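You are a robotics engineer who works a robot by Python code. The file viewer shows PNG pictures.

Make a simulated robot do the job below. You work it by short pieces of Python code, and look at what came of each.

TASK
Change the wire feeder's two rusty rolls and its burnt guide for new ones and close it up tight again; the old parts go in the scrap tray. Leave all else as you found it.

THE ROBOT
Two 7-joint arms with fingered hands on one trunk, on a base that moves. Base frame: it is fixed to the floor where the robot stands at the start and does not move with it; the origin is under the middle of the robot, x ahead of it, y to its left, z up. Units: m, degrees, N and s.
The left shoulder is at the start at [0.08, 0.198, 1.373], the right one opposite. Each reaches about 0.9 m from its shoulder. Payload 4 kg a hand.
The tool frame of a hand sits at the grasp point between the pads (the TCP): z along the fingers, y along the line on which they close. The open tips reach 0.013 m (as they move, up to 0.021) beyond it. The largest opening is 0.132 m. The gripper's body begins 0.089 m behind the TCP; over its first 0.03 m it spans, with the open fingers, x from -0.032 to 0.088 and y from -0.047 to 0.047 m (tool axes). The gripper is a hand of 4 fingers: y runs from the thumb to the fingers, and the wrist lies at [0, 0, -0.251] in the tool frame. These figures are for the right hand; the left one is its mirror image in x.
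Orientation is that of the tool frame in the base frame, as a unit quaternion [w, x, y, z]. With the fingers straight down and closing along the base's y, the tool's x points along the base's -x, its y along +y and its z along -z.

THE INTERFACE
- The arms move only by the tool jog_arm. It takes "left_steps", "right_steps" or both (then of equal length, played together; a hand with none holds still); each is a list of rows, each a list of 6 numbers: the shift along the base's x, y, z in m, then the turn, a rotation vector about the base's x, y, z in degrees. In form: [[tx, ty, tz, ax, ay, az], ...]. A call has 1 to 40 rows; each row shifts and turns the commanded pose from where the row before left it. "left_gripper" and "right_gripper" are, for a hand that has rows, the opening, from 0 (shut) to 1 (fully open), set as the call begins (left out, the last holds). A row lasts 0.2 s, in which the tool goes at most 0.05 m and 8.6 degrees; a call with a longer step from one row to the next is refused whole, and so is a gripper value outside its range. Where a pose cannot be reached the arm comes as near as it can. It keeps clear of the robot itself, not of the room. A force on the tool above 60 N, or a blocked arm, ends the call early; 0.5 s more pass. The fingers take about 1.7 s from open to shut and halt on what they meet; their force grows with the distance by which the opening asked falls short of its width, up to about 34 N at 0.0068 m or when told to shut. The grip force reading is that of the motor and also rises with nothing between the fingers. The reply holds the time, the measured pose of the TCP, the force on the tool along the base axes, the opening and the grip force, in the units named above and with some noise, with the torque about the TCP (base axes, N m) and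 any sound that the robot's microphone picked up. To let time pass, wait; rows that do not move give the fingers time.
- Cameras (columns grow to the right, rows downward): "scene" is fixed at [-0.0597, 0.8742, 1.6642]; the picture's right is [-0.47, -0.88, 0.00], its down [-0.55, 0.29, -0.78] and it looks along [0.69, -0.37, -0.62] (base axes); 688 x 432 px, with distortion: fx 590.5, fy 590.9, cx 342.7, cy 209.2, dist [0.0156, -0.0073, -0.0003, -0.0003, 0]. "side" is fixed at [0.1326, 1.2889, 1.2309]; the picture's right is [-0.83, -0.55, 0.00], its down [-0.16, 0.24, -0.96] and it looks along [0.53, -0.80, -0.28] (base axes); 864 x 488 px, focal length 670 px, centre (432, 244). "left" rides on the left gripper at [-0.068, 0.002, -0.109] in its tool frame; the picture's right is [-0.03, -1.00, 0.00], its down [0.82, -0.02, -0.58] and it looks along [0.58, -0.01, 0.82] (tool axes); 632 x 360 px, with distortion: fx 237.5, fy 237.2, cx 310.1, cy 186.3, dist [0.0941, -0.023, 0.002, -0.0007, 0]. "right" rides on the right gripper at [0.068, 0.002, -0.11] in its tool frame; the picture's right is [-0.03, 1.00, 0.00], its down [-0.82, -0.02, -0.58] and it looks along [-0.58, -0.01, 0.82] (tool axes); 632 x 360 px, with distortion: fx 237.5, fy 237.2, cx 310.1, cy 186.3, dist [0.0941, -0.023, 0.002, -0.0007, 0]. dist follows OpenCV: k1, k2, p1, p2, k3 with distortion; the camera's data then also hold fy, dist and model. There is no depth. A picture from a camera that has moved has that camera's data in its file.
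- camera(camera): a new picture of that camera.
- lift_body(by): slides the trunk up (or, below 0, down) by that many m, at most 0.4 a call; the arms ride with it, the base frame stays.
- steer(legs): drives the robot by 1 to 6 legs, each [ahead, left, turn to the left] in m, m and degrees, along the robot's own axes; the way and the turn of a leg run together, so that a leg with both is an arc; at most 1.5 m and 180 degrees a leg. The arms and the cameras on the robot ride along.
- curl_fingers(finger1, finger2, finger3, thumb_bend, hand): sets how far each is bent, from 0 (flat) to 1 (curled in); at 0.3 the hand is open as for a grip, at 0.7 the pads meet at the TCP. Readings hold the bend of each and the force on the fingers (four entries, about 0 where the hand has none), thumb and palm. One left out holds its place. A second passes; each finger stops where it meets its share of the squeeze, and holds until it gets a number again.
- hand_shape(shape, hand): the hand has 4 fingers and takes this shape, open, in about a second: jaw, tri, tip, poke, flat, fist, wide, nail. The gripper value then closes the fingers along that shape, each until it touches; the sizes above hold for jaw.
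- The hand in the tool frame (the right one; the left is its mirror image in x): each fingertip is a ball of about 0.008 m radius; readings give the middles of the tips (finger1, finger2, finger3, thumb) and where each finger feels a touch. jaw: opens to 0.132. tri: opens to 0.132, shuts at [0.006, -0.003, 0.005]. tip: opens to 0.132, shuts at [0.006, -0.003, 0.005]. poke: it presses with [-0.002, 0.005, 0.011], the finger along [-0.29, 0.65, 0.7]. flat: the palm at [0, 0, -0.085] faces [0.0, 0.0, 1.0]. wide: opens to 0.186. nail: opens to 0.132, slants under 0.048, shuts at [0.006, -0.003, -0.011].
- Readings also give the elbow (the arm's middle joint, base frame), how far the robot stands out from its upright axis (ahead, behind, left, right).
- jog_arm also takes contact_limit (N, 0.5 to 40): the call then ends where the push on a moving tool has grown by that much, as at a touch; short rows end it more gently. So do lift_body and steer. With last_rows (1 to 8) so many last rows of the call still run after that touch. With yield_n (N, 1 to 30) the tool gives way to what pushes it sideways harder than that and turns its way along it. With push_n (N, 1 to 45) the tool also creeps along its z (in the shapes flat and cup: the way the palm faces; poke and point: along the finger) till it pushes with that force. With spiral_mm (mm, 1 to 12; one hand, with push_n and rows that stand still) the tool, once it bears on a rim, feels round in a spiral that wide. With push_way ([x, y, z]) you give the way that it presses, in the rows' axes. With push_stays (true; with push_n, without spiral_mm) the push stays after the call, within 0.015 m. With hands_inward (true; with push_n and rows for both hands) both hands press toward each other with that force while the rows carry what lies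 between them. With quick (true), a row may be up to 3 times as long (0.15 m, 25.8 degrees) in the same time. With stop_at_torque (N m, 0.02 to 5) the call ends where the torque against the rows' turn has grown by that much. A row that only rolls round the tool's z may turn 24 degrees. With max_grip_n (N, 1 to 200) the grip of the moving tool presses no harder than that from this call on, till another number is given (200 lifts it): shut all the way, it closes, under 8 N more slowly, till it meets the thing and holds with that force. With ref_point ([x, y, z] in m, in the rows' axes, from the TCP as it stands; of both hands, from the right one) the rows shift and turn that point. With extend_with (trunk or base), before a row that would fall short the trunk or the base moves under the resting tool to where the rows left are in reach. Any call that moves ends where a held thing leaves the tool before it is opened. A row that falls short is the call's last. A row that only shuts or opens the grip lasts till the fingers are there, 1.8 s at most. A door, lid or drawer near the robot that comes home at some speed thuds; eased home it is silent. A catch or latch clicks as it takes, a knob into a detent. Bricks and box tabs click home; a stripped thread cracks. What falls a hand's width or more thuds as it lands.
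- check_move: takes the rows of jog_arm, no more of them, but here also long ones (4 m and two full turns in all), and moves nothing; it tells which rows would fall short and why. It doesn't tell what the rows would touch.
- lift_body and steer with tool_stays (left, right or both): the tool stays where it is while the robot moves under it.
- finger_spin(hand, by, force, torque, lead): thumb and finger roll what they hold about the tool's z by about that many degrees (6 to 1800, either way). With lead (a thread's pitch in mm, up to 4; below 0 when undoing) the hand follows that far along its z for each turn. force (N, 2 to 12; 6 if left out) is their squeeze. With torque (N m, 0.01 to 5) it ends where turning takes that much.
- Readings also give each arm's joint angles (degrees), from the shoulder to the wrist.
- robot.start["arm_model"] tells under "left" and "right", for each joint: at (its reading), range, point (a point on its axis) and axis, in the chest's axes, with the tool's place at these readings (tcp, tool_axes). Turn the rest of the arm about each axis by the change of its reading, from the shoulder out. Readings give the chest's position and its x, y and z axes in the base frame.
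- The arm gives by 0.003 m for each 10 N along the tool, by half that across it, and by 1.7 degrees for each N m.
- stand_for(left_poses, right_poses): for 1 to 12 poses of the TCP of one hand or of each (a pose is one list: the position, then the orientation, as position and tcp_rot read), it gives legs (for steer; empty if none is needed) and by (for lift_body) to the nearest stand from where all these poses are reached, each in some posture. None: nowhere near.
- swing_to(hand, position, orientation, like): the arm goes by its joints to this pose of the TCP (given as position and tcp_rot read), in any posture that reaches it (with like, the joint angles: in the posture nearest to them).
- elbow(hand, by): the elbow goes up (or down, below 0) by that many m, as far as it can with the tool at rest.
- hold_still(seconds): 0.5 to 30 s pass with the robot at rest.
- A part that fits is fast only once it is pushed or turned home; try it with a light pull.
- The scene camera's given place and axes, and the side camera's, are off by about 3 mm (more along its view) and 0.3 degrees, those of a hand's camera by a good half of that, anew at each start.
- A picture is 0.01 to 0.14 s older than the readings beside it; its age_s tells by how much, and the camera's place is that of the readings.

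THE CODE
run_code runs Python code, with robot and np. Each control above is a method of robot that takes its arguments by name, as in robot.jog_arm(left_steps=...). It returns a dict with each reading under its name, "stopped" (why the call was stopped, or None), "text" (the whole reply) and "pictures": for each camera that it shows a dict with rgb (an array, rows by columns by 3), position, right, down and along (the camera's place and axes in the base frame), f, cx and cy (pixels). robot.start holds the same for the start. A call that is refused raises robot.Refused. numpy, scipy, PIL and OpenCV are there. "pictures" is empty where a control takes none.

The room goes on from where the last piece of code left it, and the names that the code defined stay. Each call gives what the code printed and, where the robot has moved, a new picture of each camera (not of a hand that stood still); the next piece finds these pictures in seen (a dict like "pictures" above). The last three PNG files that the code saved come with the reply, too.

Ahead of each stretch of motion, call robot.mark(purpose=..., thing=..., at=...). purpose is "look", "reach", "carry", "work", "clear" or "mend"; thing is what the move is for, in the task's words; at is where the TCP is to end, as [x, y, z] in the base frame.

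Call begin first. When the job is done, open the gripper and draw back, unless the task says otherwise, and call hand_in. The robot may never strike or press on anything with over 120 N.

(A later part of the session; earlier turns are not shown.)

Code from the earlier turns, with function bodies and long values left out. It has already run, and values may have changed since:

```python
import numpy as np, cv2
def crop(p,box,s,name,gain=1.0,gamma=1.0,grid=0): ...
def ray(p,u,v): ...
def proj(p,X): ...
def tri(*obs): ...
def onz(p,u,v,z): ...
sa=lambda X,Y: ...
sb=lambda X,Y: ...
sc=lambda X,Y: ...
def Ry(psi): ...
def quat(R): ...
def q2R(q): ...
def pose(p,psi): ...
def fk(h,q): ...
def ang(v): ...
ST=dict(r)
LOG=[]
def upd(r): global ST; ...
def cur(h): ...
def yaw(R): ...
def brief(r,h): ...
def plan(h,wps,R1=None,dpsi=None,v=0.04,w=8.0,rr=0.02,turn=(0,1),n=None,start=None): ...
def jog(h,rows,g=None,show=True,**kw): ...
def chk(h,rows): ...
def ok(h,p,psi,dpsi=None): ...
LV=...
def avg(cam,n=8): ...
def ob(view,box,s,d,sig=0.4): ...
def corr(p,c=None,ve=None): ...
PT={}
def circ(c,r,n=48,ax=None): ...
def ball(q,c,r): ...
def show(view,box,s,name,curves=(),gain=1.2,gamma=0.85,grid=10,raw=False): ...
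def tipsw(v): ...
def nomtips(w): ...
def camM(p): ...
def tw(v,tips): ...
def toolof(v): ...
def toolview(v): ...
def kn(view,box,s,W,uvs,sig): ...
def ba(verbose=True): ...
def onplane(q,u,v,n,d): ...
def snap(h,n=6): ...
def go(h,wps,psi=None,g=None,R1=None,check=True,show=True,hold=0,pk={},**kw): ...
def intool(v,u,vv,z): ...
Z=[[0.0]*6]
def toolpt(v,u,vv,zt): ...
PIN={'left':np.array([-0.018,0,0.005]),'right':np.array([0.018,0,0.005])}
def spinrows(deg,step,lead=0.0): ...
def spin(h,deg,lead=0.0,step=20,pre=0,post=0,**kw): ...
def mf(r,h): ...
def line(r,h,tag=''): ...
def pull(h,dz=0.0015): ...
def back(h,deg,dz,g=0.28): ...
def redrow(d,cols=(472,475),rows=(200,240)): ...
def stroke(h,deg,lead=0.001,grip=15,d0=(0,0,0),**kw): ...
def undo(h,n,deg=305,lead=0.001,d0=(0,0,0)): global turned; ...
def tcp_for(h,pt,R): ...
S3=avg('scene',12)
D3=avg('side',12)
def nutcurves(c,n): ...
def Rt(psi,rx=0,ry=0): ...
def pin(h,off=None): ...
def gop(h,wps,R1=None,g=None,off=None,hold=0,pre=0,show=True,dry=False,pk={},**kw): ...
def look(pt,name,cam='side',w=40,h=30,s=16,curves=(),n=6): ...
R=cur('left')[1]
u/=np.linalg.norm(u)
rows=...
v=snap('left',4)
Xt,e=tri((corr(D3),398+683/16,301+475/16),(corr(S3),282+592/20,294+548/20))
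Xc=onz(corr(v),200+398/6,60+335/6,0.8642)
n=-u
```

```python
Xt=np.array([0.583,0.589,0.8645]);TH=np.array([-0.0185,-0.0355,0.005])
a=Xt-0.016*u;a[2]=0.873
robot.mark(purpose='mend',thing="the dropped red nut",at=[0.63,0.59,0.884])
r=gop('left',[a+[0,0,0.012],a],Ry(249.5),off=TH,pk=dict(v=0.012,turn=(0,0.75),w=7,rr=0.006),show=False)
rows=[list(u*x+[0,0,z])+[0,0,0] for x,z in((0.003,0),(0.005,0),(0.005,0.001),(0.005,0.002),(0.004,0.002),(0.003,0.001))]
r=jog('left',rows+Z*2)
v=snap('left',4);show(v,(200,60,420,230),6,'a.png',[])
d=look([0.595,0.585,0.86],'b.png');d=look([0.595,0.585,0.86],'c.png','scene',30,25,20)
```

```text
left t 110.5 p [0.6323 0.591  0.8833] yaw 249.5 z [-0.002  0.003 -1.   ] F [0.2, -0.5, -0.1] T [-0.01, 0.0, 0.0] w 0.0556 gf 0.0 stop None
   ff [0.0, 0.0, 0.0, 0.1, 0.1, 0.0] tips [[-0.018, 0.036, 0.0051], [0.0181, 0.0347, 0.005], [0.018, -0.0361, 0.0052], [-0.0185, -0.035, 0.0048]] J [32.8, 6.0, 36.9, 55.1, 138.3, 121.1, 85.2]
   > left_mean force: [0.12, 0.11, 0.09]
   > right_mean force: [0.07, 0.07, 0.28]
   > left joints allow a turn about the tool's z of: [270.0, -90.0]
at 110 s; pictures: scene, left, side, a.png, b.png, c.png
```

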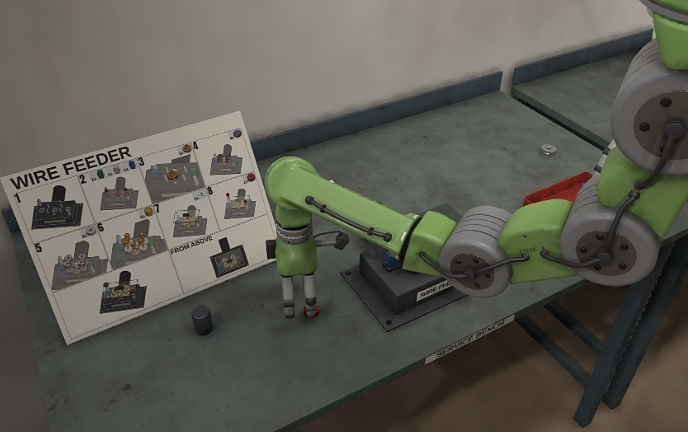

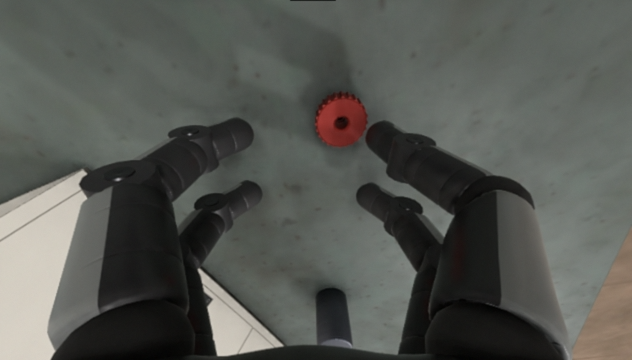

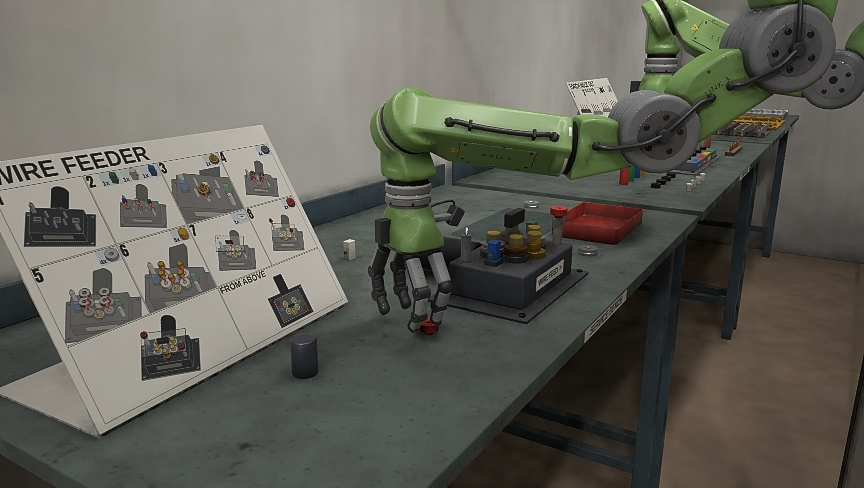

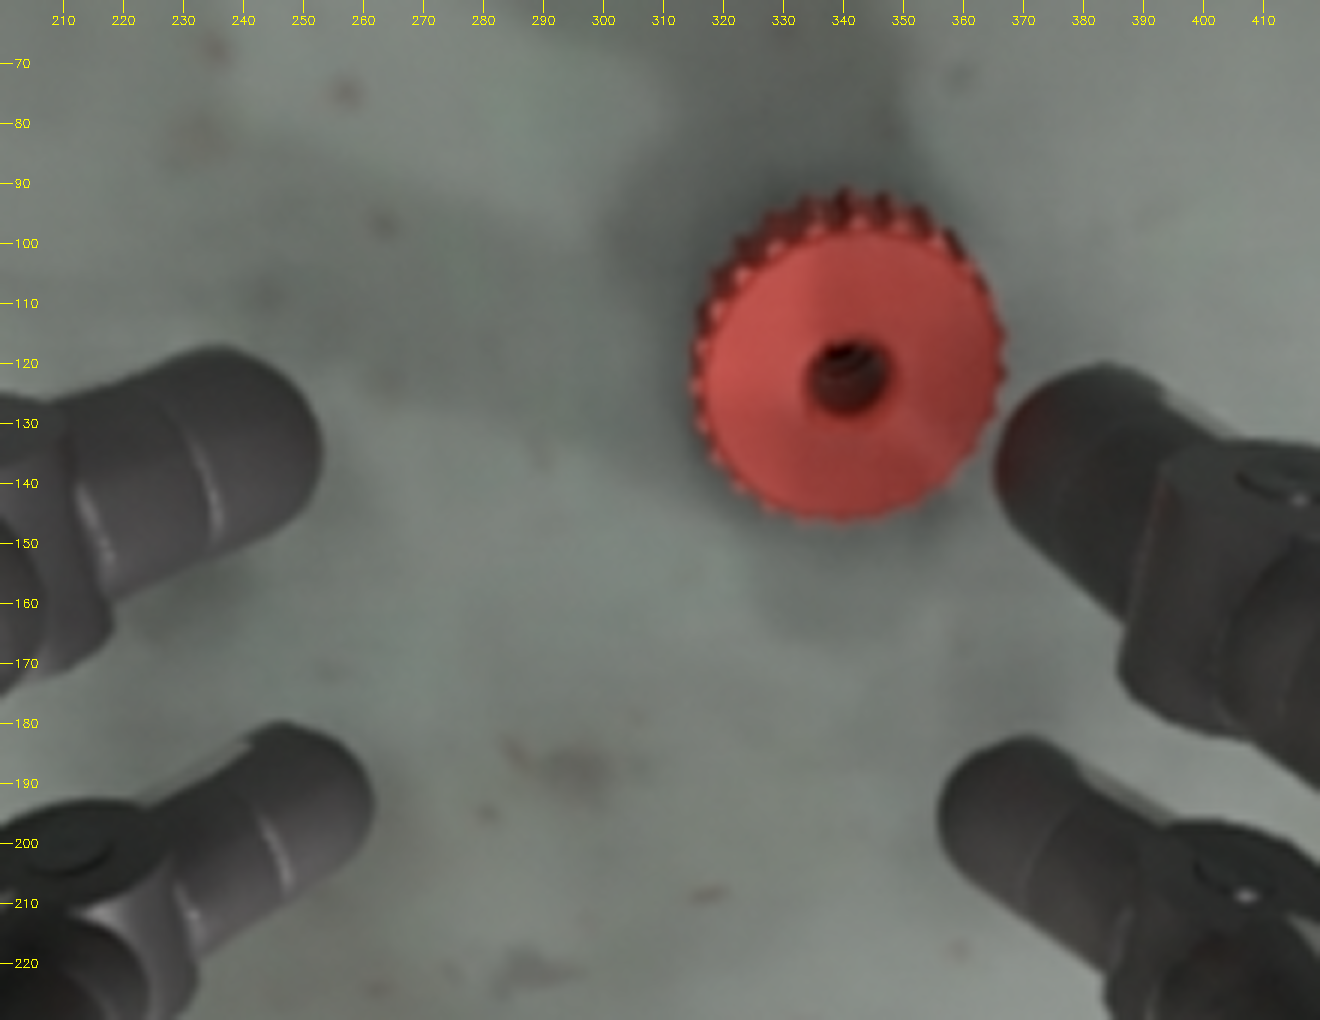

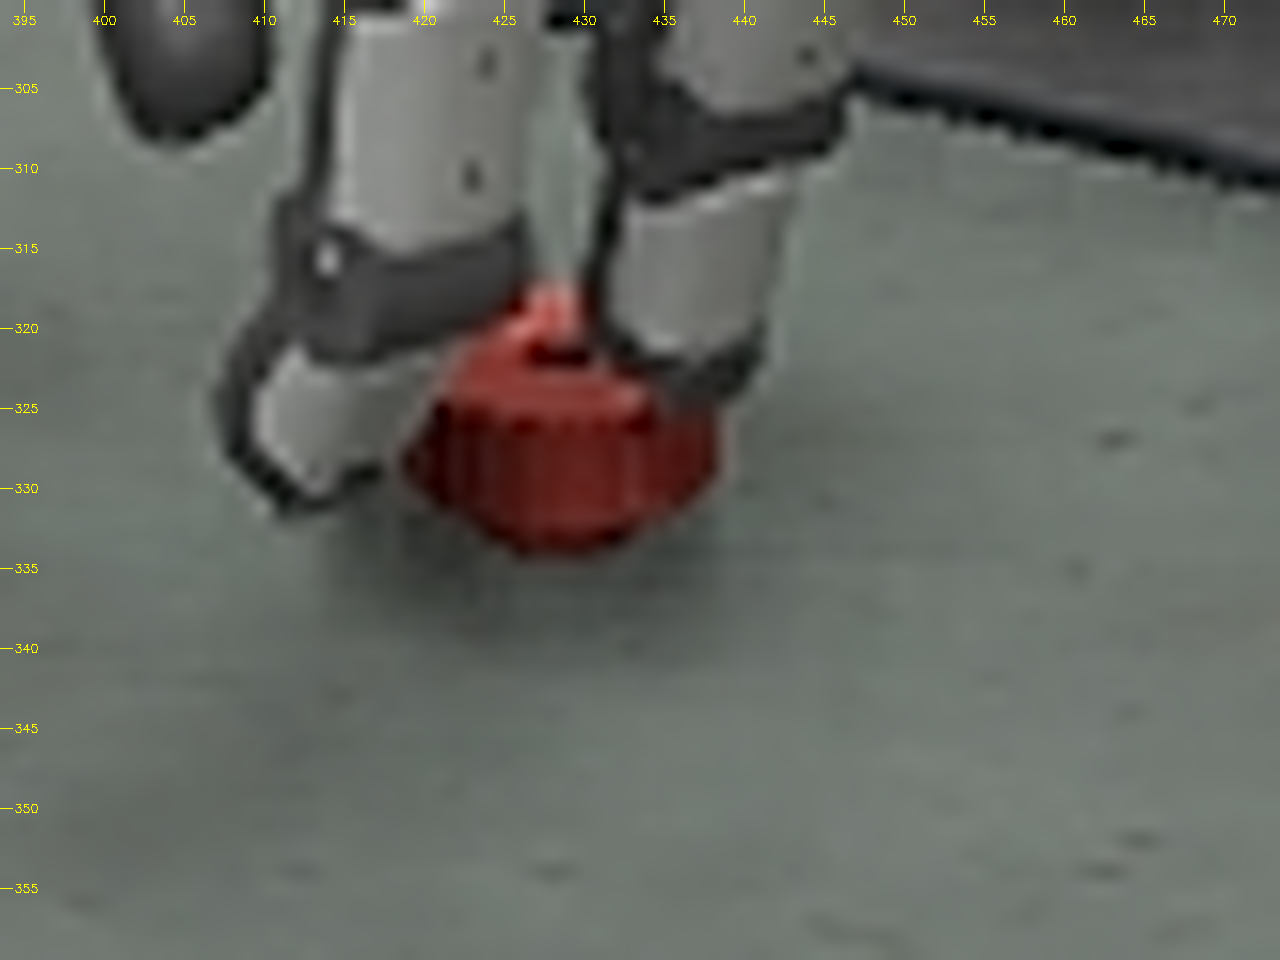

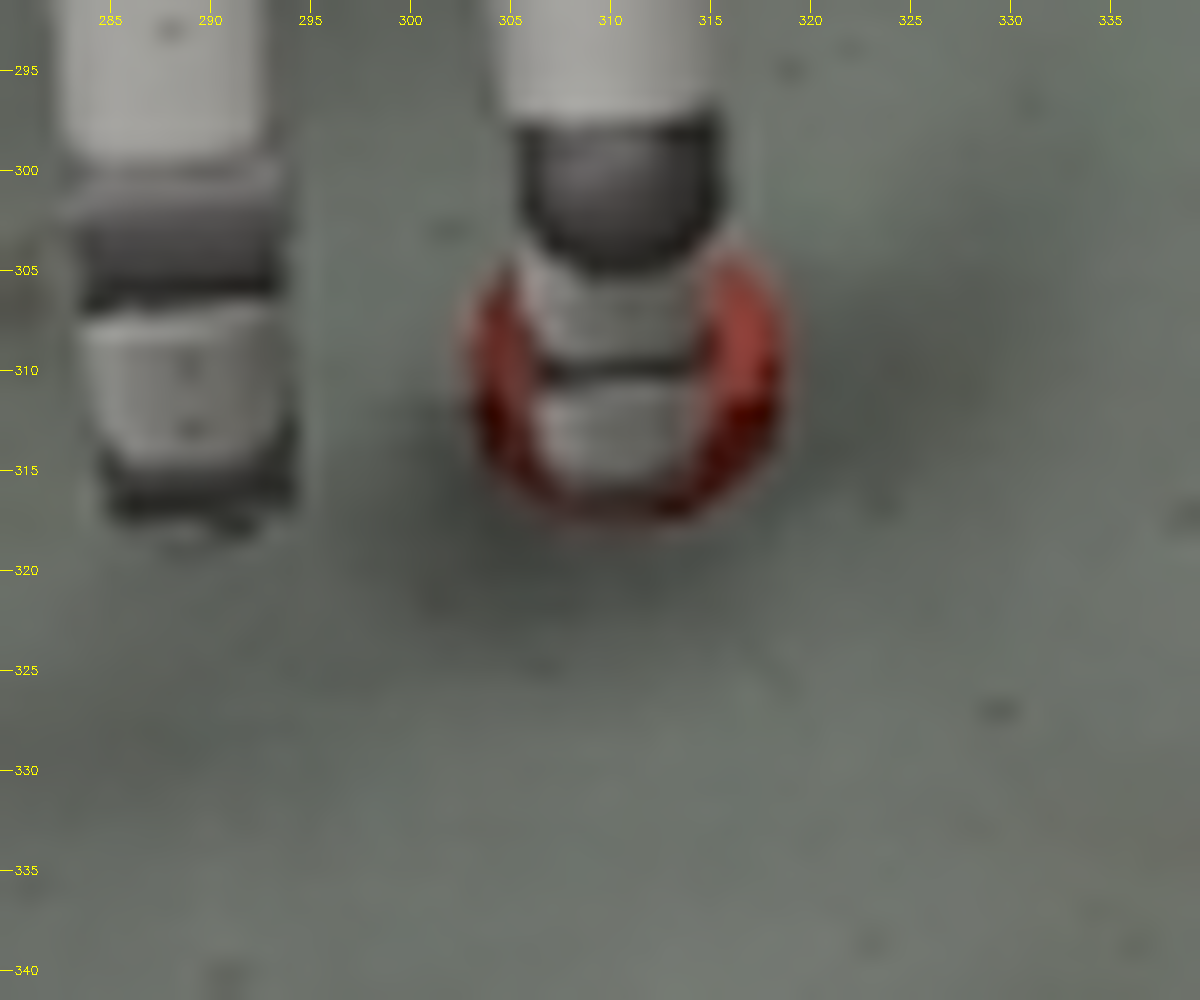

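```python
nutL_park=intool(v,200+848/6,60+377/6,0.868)[0];print(nutL_park)
nR=PT['nutR'].copy();Z0=np.zeros(3)
robot.mark(purpose='reach',thing="the cover's right red nut",at=[nR[0],nR[1],0.973])
p,_=cur('left')
r=gop('left',[[p[0],p[1]-0.02,1.0],[0.62,0.45,1.012],[nR[0]+0.01,nR[1]+0.02,1.012],[nR[0],nR[1],0.997]],Ry(-10),off=Z0,g=0.27,quick=True,pk=dict(dpsi=-260,w=15,v=0.035,turn=(0.08,1),rr=0.05))
v=snap('left');LV.append(v);show(v,(200,60,440,260),5.5,'a.png',[circ(nR,0.0135)])
```

```text
[0.6078 0.5769 0.868 ]
left t 115.2 p [0.5517 0.2673 0.9971] yaw 350.1 z [-0.006 -0.001 -1.   ] F [0.5, 0.2, -0.1] T [0.02, 0.0, 0.04] w 0.036 gf 0.0 stop None
   ff [0.1, 0.1, 0.1, 0.0, 0.0, 0.0] tips [[-0.0179, 0.026, 0.0044], [0.0182, 0.0259, 0.0049], [0.018, -0.0257, 0.0044], [-0.0193, -0.026, 0.0052]] J [-12.5, -47.6, 94.5, 63.6, 123.4, 143.7, -144.1]
   > left joints allow a turn about the tool's z of: [30.0, -330.0]
at 115 s; pictures: scene, left, side, a.png
```

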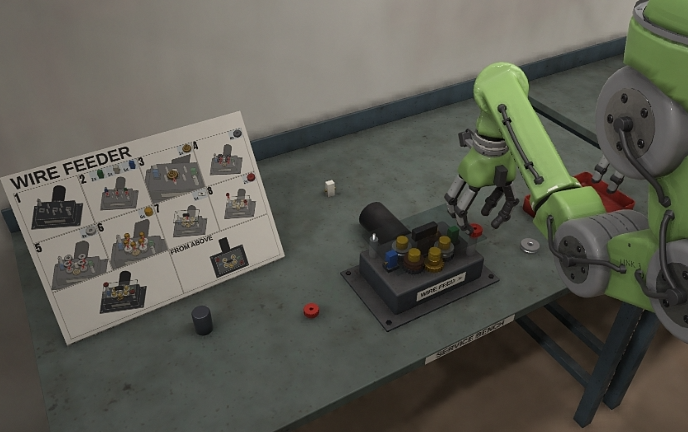

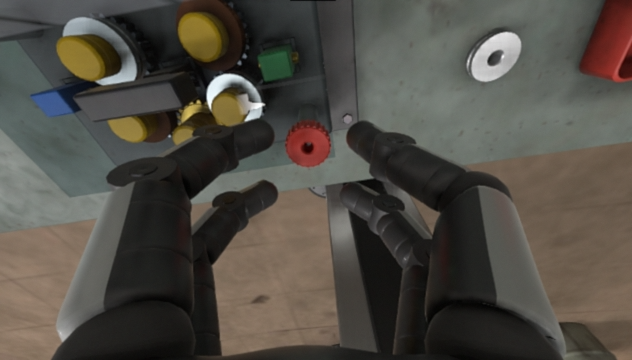

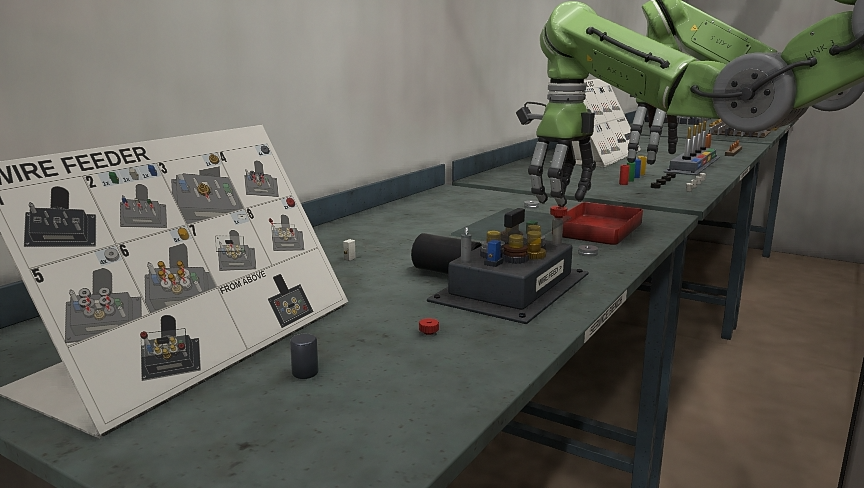

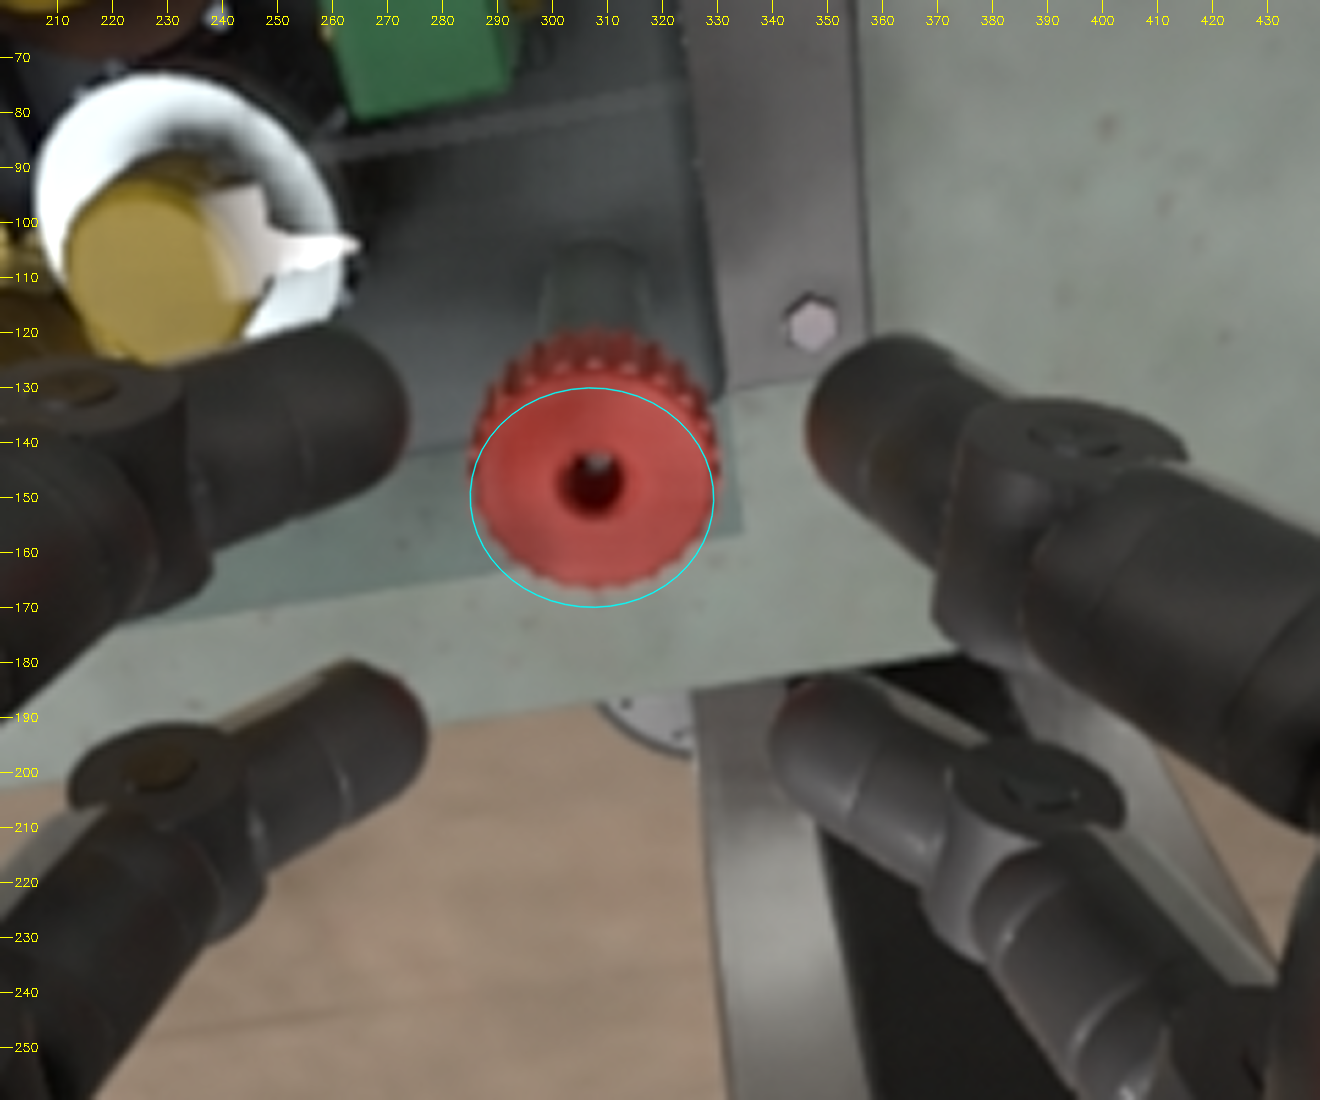

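```python
X,xt=intool(v,200+592/5.5,60+486/5.5,nR[2]);print(X,xt)
p,R=toolof(v);d=X-p+[0,0,-0.0003];print(d)
p0,R0=cur('left')
r=go('left',[p0+d],psi=-10,pk=dict(v=0.01),g=0.2,show=False)
v=snap('left',4);
def redhole(v,box=(285,115,335,200)):
    # darkest blob within the red disc
    x0,y0,x1,y1=box;a=v['rgbf'][y0:y1,x0:x1];red=((a[...,0]-a[...,1])/(a[...,0]+a[...,1]+1)>0.25).astype(np.uint8)
    red=cv2.morphologyEx(red,cv2.MORPH_CLOSE,np.ones((9,9)));core=cv2.erode(red,np.ones((17,17)))>0
    ref=np.median(a[...,0][core]);m=(core&((a[...,0]<0.62*ref)|(a[...,1]>0.75*a[...,0]))).astype(np.uint8)
    m=cv2.morphologyEx(m,cv2.MORPH_CLOSE,np.ones((3,3)))
    n,l,st,c=cv2.connectedComponentsWithStats(m);i=1+np.argmax(st[1:,4]);return c[i]+[x0+.5,y0+.5],st[i,4]
uv,ar=redhole(v);print(uv,ar,toolpt(v,*uv,0.0))
show(v,(230,100,390,230),8,'a.png',[])
```

```text
[0.5569 0.2678 0.9733] [-0.0024  0.0015  0.0235]
[ 0.0025  0.0011 -0.0239]
[310.7241 172.9569] 116 [ 0.0004 -0.0003  0.    ]
at 116 s; pictures: scene, left, side, a.png
```

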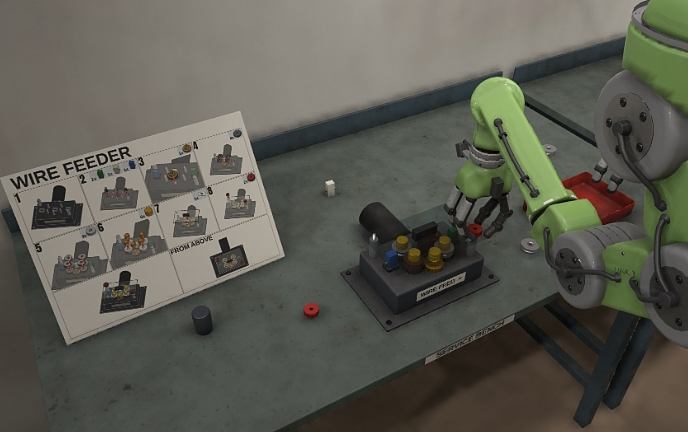

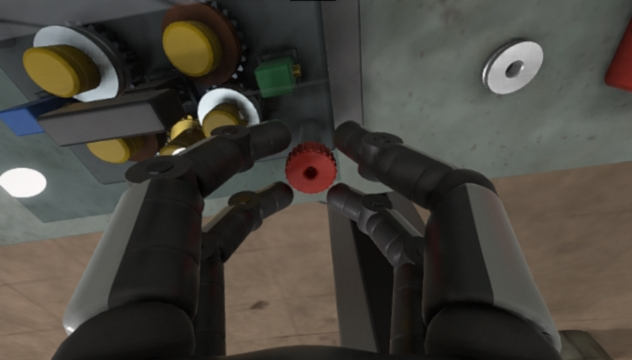

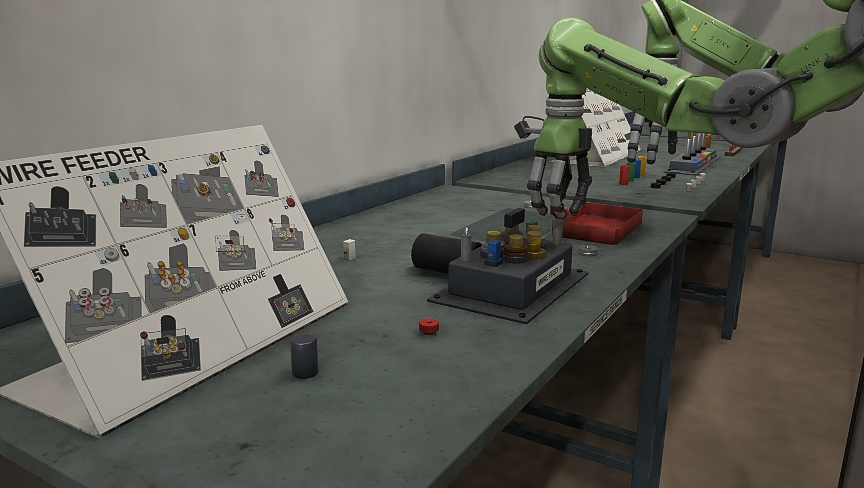

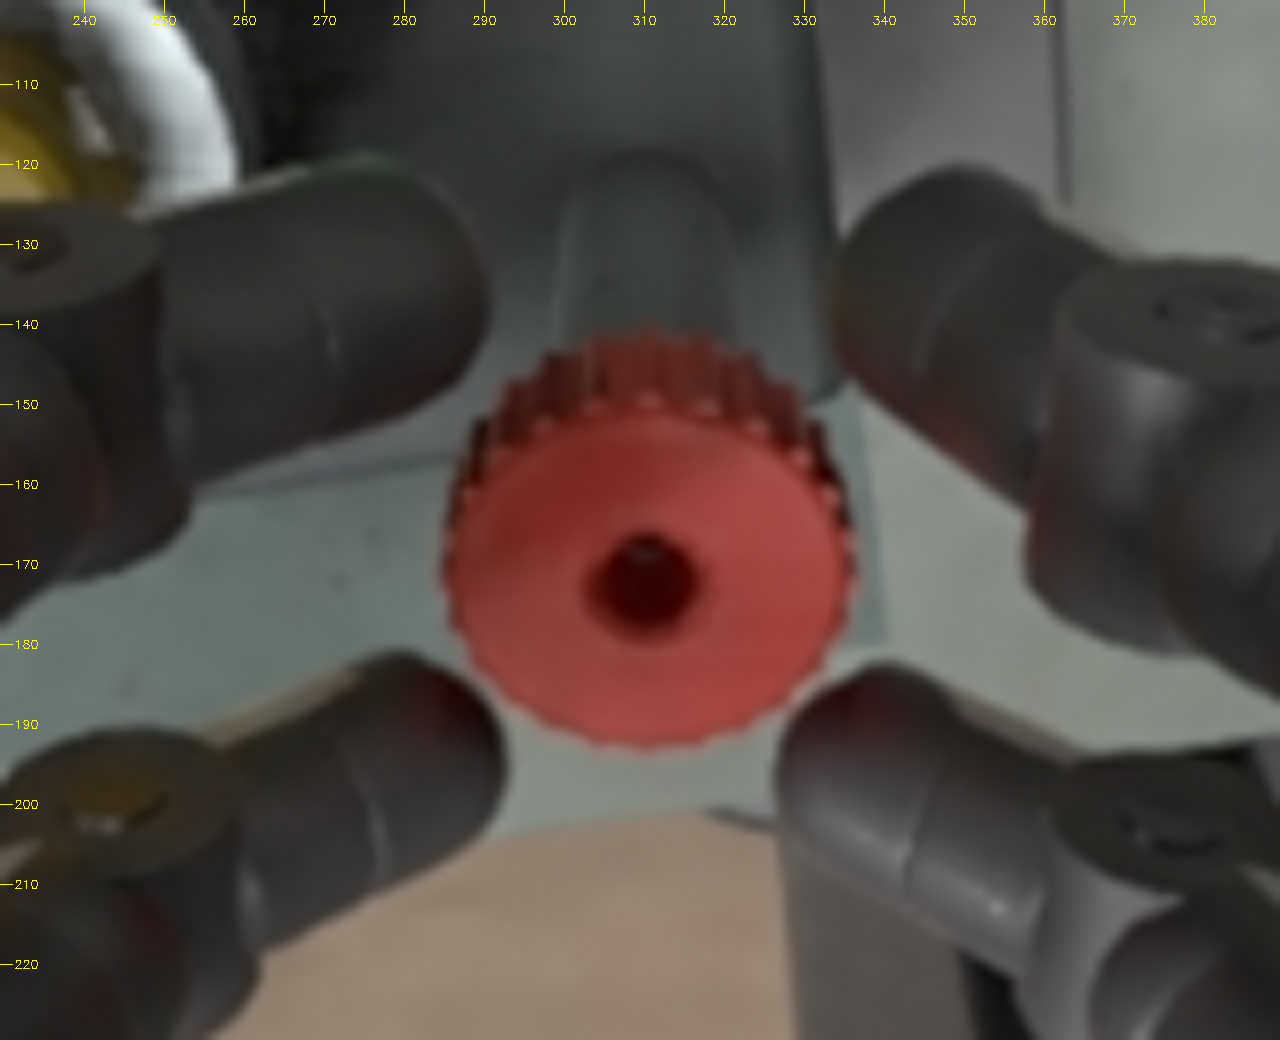

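```python
robot.mark(purpose='work',thing="the cover's right red nut",at=[nR[0],nR[1],0.979])
r=jog('left',Z*7,g=0.0,max_grip_n=200)
v=snap('left',4);show(v,(230,100,390,230),8,'a.png',[])
```

```text
left t 118.7 p [0.556  0.2688 0.9729] yaw 350.2 z [ 0.006 -0.003 -1.   ] F [-1.0, -0.4, 0.6] T [-0.03, 0.02, 0.0] w 0.0002 gf 23.6 stop None
   ff [0.0, 0.1, 0.0, 0.0, 0.0, 0.0] tips [[-0.0184, 0.0062, 0.005], [0.0179, 0.0034, 0.0045], [0.0181, -0.0058, 0.0035], [-0.0193, -0.0029, 0.0048]] J [-12.3, -44.9, 87.9, 66.7, 125.4, 140.7, -141.9]
   > left_mean force: [-0.14, -0.18, 0.06]
   > right_mean force: [-0.09, -0.06, -0.13]
   > left joints allow a turn about the tool's z of: [30.0, -330.0]
at 119 s; pictures: scene, left, side, a.png
```

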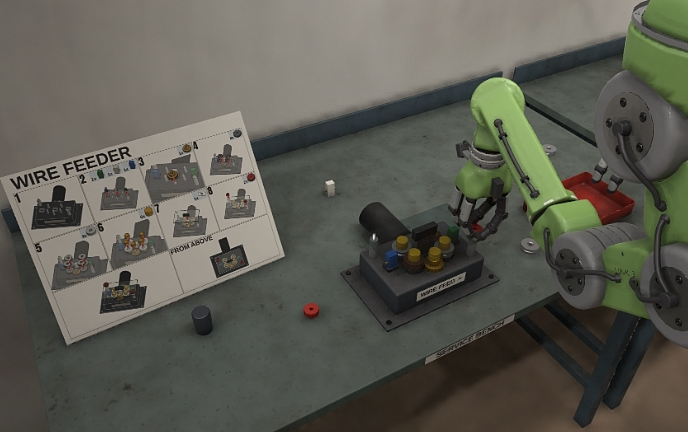

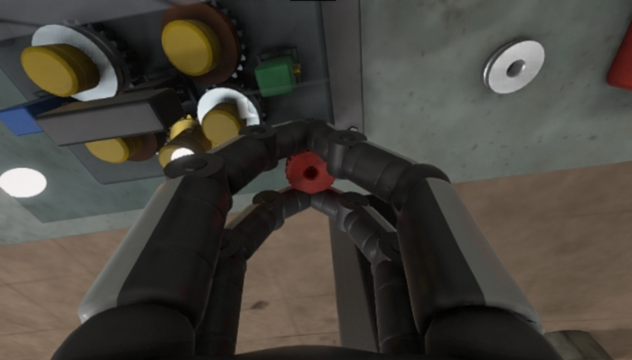

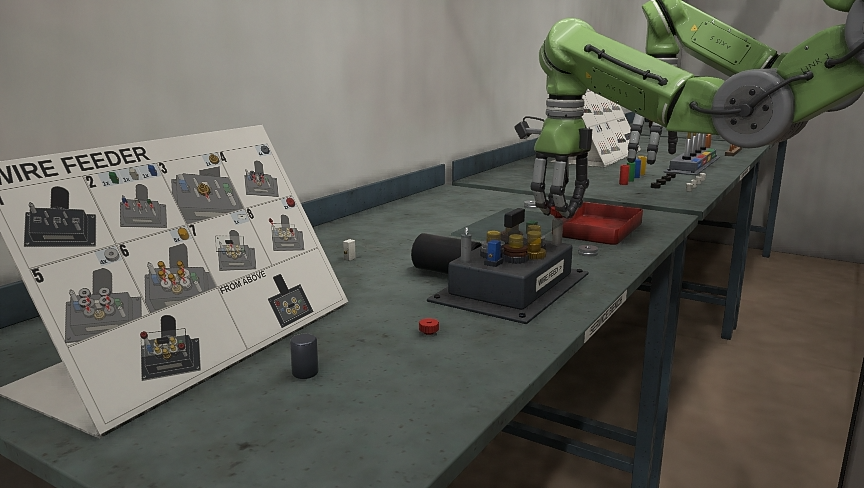

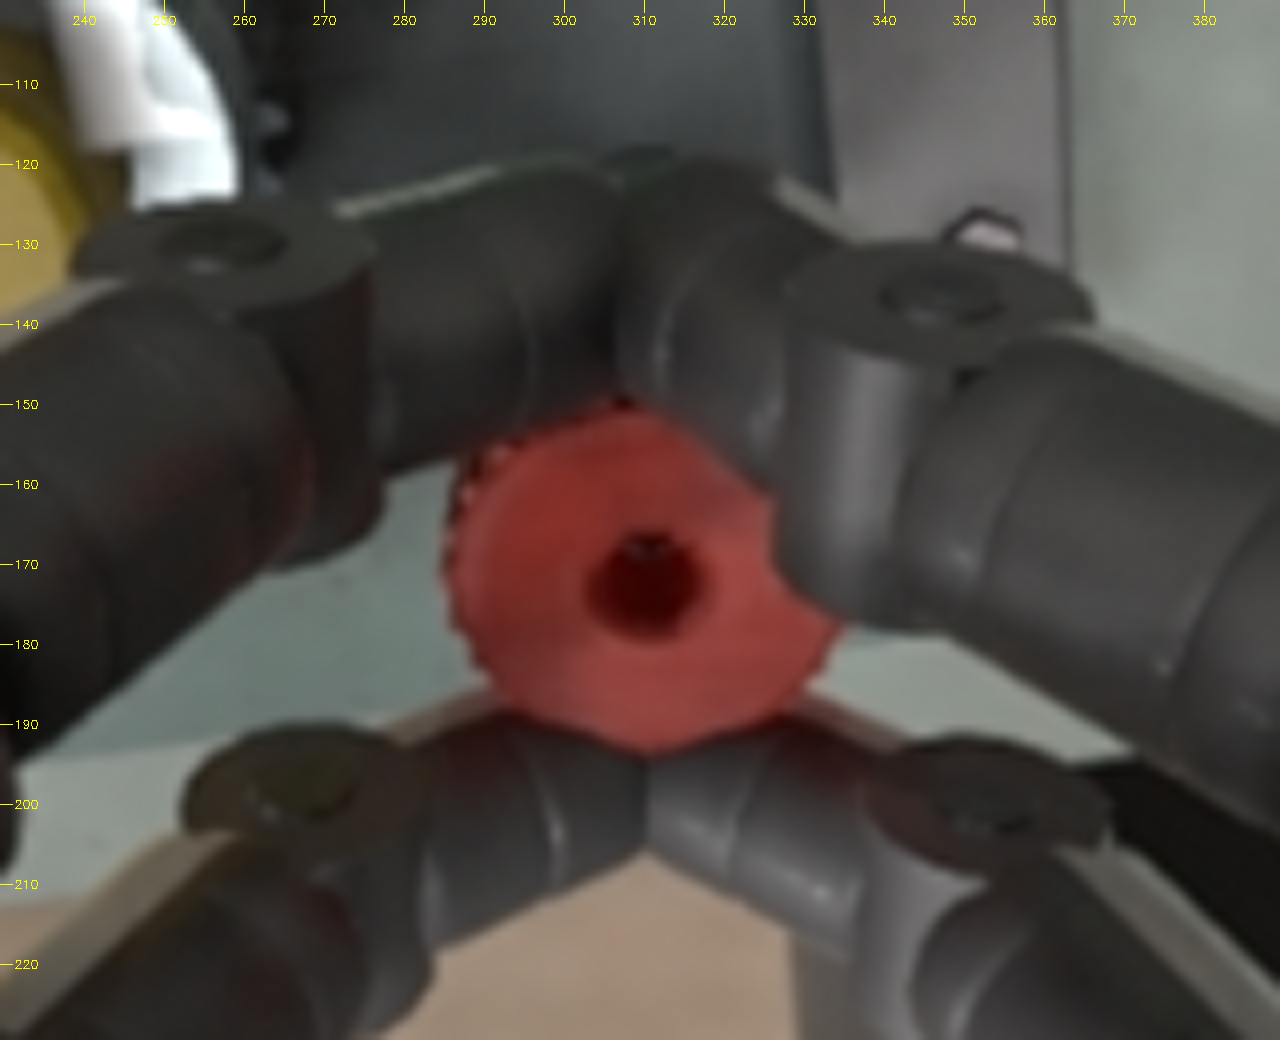

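```python
for l in LOG:
    if max(l['left_finger forces'])>0.5 and l['time']<90:
        t=np.array(l['left_fingertips'])*1e3
        print(l['time'],round(yaw(q2R(l['left_tcp_rot']))%360),t[0].round(1),t[3].round(1),l['left_finger forces'],[x for x in l['text'].split('\n') if 'left_touch' in x],l['left_bend'])
print(ST['text'])
```

```text
13.0 180 [-17.6   7.3   6. ] [-19.1  -7.3   5.7] [1.0, 0.9, 1.0, 0.0, 1.7, 0.1] ['left_touch: [[-0.0135, 0.0046, 0.0058], [0.0113, 0.0053, 0.0059], [0.0124, -0.005, 0.0062], [-0.013, -0.0029, 0.0061]]'] [0.7, 0.7, 0.7, 0.7]
17.2 180 [-18.7  18.3   5.2] [-19.1 -18.6   5.1] [10.6, 0.0, 0.0, 0.1, 10.7, 0.0] ['left_touch: [[-0.0184, 0.0128, 0.0054], -, -, [-0.0183, -0.0126, 0.0052]]'] [0.64, 0.71, 0.71, 0.63]
21.6 324 [-18.7  18.3   5.2] [-19.6 -18.5   3. ] [21.9, 0.0, 0.0, 0.0, 23.6, 0.1] ['left_touch: [[-0.019, 0.0128, 0.0044], -, -, [-0.0187, -0.0132, 0.0036]]'] [0.64, 0.71, 0.72, 0.63]
28.1 28 [-18.1  18.    5.1] [-18.4 -18.7   5.1] [12.2, 0.0, 0.1, 0.1, 13.1, 0.1] ['left_touch: [[-0.0179, 0.0136, 0.0046], -, -, [-0.0187, -0.0133, 0.0052]]'] [0.64, 0.72, 0.72, 0.63]
32.4 328 [-18.1  18.    5.1] [-18.4 -18.7   5.1] [13.1, 0.0, 0.0, 0.1, 14.7, 0.0] ['left_touch: [[-0.0187, 0.013, 0.0053], -, -, [-0.0187, -0.0131, 0.0049]]'] [0.64, 0.72, 0.72, 0.63]
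33.1 328 [-18.1  18.    5.1] [-18.4 -18.7   5.1] [12.6, 0.0, 0.0, 0.1, 14.6, 0.0] ['left_touch: [[-0.0172, 0.0125, 0.0044], -, -, [-0.0177, -0.0131, 0.0049]]'] [0.64, 0.72, 0.72, 0.63]
44.0 328 [-17.3  18.4   4.8] [-17.6 -18.    4.8] [13.1, 0.0, 0.0, 0.0, 15.3, 0.1] ['left_touch: [[-0.0179, 0.0138, 0.0045], -, -, [-0.0183, -0.013, 0.0042]]'] [0.64, 0.72, 0.72, 0.64]
44.8 327 [-17.3  18.4   4.8] [-17.6 -18.    4.8] [12.9, 0.0, 0.0, 0.0, 15.1, 0.0] ['left_touch: [[-0.0177, 0.0129, 0.005], -, -, [-0.0183, -0.0137, 0.005]]'] [0.64, 0.72, 0.72, 0.64]
54.5 328 [-18.2  17.9   5.2] [-18.7 -18.    6.3] [13.0, 0.0, 0.1, 0.0, 16.0, 0.0] ['left_touch: [[-0.0178, 0.0124, 0.0055], -, -, [-0.0191, -0.0123, 0.0063]]'] [0.64, 0.72, 0.72, 0.64]
55.2 328 [-18.2  17.9   5.2] [-18.1 -18.3   5.8] [12.8, 0.1, 0.0, 0.1, 14.5, 0.1] ['left_touch: [[-0.0183, 0.0126, 0.0053], -, -, [-0.0185, -0.0129, 0.0049]]'] [0.64, 0.72, 0.72, 0.64]
65.7 328 [-17.6  18.6   5.5] [-18.  -18.    5.6] [12.3, 0.0, 0.0, 0.0, 15.7, 0.0] ['left_touch: [[-0.0176, 0.0131, 0.0052], -, -, [-0.0184, -0.0128, 0.0048]]'] [0.64, 0.73, 0.72, 0.63]
66.4 328 [-17.6  18.6   5.5] [-18.  -18.    5.6] [12.8, 0.1, 0.1, 0.1, 14.4, 0.0] ['left_touch: [[-0.0184, 0.0125, 0.005], -, -, [-0.0174, -0.0125, 0.0053]]'] [0.64, 0.73, 0.72, 0.63]
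75.7 328 [-17.8  18.3   4.8] [-17.4 -18.2   4.8] [13.4, 0.0, 0.0, 0.1, 14.9, 0.0] ['left_touch: [[-0.0183, 0.0123, 0.0046], -, -, [-0.0179, -0.0133, 0.0047]]'] [0.64, 0.72, 0.72, 0.63]
76.3 328 [-17.8  18.3   4.8] [-17.4 -18.2   4.8] [12.9, 0.0, 0.0, 0.1, 14.7, 0.0] ['left_touch: [[-0.0181, 0.0132, 0.005], -, -, [-0.0177, -0.0137, 0.005]]'] [0.64, 0.72, 0.72, 0.63]
86.4 327 [-17.7  17.8   5.4] [-18.2 -17.8   5. ] [13.9, 0.0, 0.1, 0.0, 15.6, 0.0] ['left_touch: [[-0.0176, 0.0116, 0.005], -, -, [-0.0187, -0.0137, 0.0049]]'] [0.65, 0.72, 0.72, 0.63]
87.2 327 [-17.7  17.8   5.4] [-18.2 -17.8   5. ] [14.7, 0.0, 0.1, 0.0, 14.6, 0.0] ['left_touch: [[-0.0185, 0.0137, 0.0055], -, -, [-0.0178, -0.0133, 0.0057]]'] [0.65, 0.72, 0.72, 0.63]
time: 118.7
left_position: [0.556, 0.2688, 0.9729]
left_tcp_rot: [0.003, 0.085, 0.996, -0.001]
left_ft_force: [-1.0, -0.4, 0.6]
left_mean force: [-0.14, -0.18, 0.06]
left_ft_torque: [-0.03, 0.02, 0.0]
left_grip_width: 0.0002
left_finger_force: 23.6
left_shape: tip
left_bend: [0.71, 0.72, 0.71, 0.7]
left_finger forces: [0.0, 0.1, 0.0, 0.0, 0.0, 0.0]
left_fingertips: [[-0.0184, 0.0062, 0.005], [0.0179, 0.0034, 0.0045], [0.0181, -0.0058, 0.0035], [-0.0193, -0.0029, 0.0048]]
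left_joint angles: [-12.3, -44.9, 87.9, 66.7, 125.4, 140.7, -141.9]
left_elbow: [0.2613, 0.3341, 1.1574]
right_position: [0.4977, -0.0503, 1.0313]
right_tcp_rot: [-0.001, -0.001, 1.0, 0.0]
right_ft_force: [0.7, 0.4, 0.5]
right_mean force: [-0.09, -0.06, -0.13]
right_ft_torque: [0.0, 0.0, 0.01]
right_grip_width: 0.1318
right_finger_force: 0.0
right_shape: jaw
right_bend: [0.3, 0.3, 0.3, 0.3]
right_finger forces: [0.0, 0.0, 0.1, 0.1, 0.0, 0.0]
right_fingertips: [[0.0179, 0.0736, 0.0052], [-0.0177, 0.0744, 0.0057], [-0.0187, -0.0739, 0.0057], [0.0177, -0.0743, 0.0052]]
right_joint angles: [-1.8, -62.8, 95.2, 85.2, 107.6, 162.0, 19.4]
right_elbow: [0.2086, -0.0587, 1.1728]
left joints allow a turn about the tool's z of: [30.0, -330.0]
trunk travel left (down, up): [-0.782, 0.058]
robot x, y, heading: [0.1589, 0.1393, -0.1]
stands out: [0.491, 0.275, 0.287, 0.275]
chest position: [0.1603, 0.1404, 1.3733]
chest axes: [[1.0, 0.0, -0.0008], [0.0, 1.0, 0.0], [0.0008, 0.0, 1.0]]
at 119 s; pictures: none, as the robot has not moved
```

```python
robot.mark(purpose='mend',thing="the cover's right red nut",at=[nR[0]-0.018,nR[1]+0.003,0.973])
R=cur('left')[1];d=R@np.array([0.0184,-0.0003,0])
r=jog('left',Z*2+[list(d*f)+[0,0,0] for f in (0.15,0.35,0.35,0.15)],g=0.29,show=False)
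v=snap('left',4);uv,ar=redhole(v,(275,100,345,175));x=toolpt(v,*uv,0.0);print(uv,ar,x)
show(v,(230,90,390,220),8,'a.png',[])
d0=cur('left')[1]@np.array([x[0]+0.018,x[1],0]);d0[2]=0;print(d0)
```

```text
[311.3599 140.0732] 157 [-0.0184 -0.0003  0.    ]
[ 0.0004 -0.0003  0.    ]
at 121 s; pictures: scene, left, side, a.png
```

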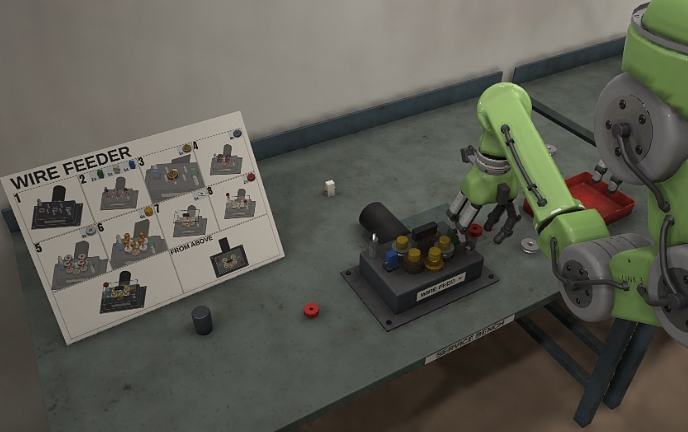

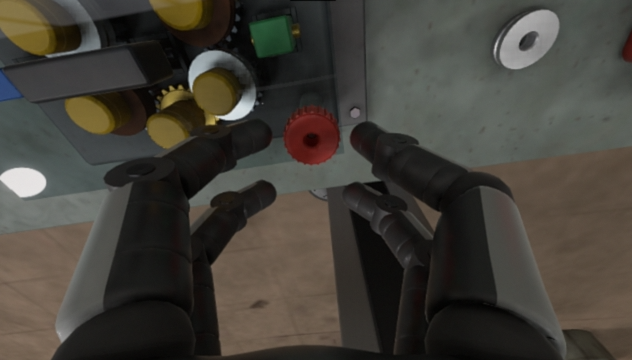

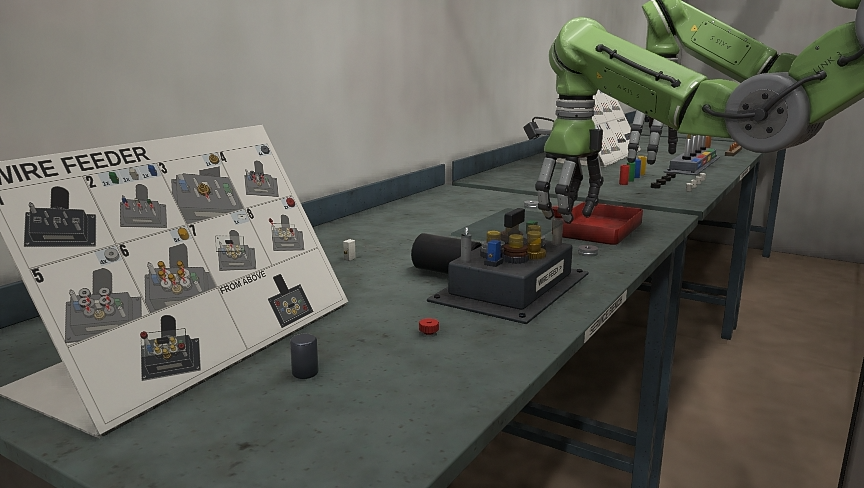

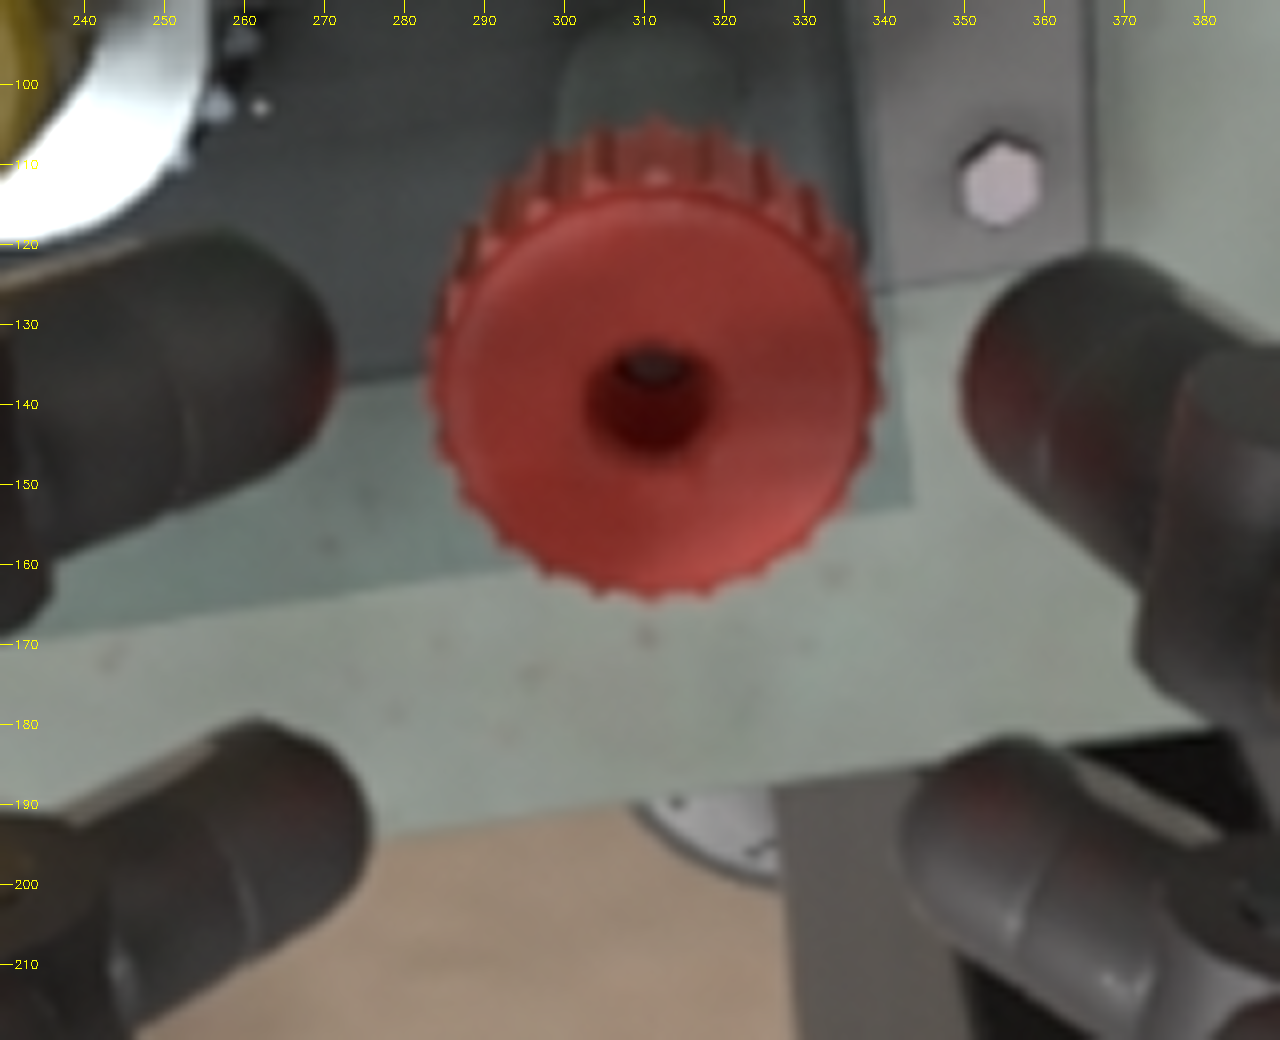

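```python
robot.mark(purpose='work',thing="the cover's right red nut",at=[nR[0]-0.004,nR[1]+0.018,0.979])
def nettz(r,h):
    R=q2R(r[h+'_tcp_rot']);F=np.array(r.get(h+'_mean force',r[h+'_ft_force']));return (np.array(r[h+'_ft_torque'])-np.cross(R@PIN[h],F))[2]
ref=(cur('left')[1]@PIN['left']).tolist()
r=jog('left',[list(d0)+[0,0,0]]+Z*4+[[0,0,0,0,0,1.5]]*3,g=0.08,max_grip_n=22,ref_point=ref,show=False);line(r,'left','break');print(nettz(r,'left'))
r=spin('left',290,lead=0.001,step=17,quick=True,show=False,max_grip_n=6);line(r,'left','turn');print(nettz(r,'left'))
turned=295
v=snap('left',4);show(v,(230,90,390,220),8,'a.png',[])
d=look(nR,'b.png')
```

```text
break t 123.7 [0.5378 0.2696 0.9721] yaw 354 F [0.7, -1.4, 0.4] mean None T [0.03, 0.04, -0.05] ff [19.6, 0.0, 0.0, 0.1, 20.6, 0.0] J7 -139.4  []
-0.026184046592657086
turn t 128.2 [0.5507 0.2848 0.9746] yaw 285 F [0.2, -0.6, 1.0] mean None T [-0.01, 0.03, -0.01] ff [6.4, 0.0, 0.0, 0.0, 6.4, 0.0] J7 135.8  []
-0.010737587759405559
at 128 s; pictures: scene, left, side, a.png, b.png
```

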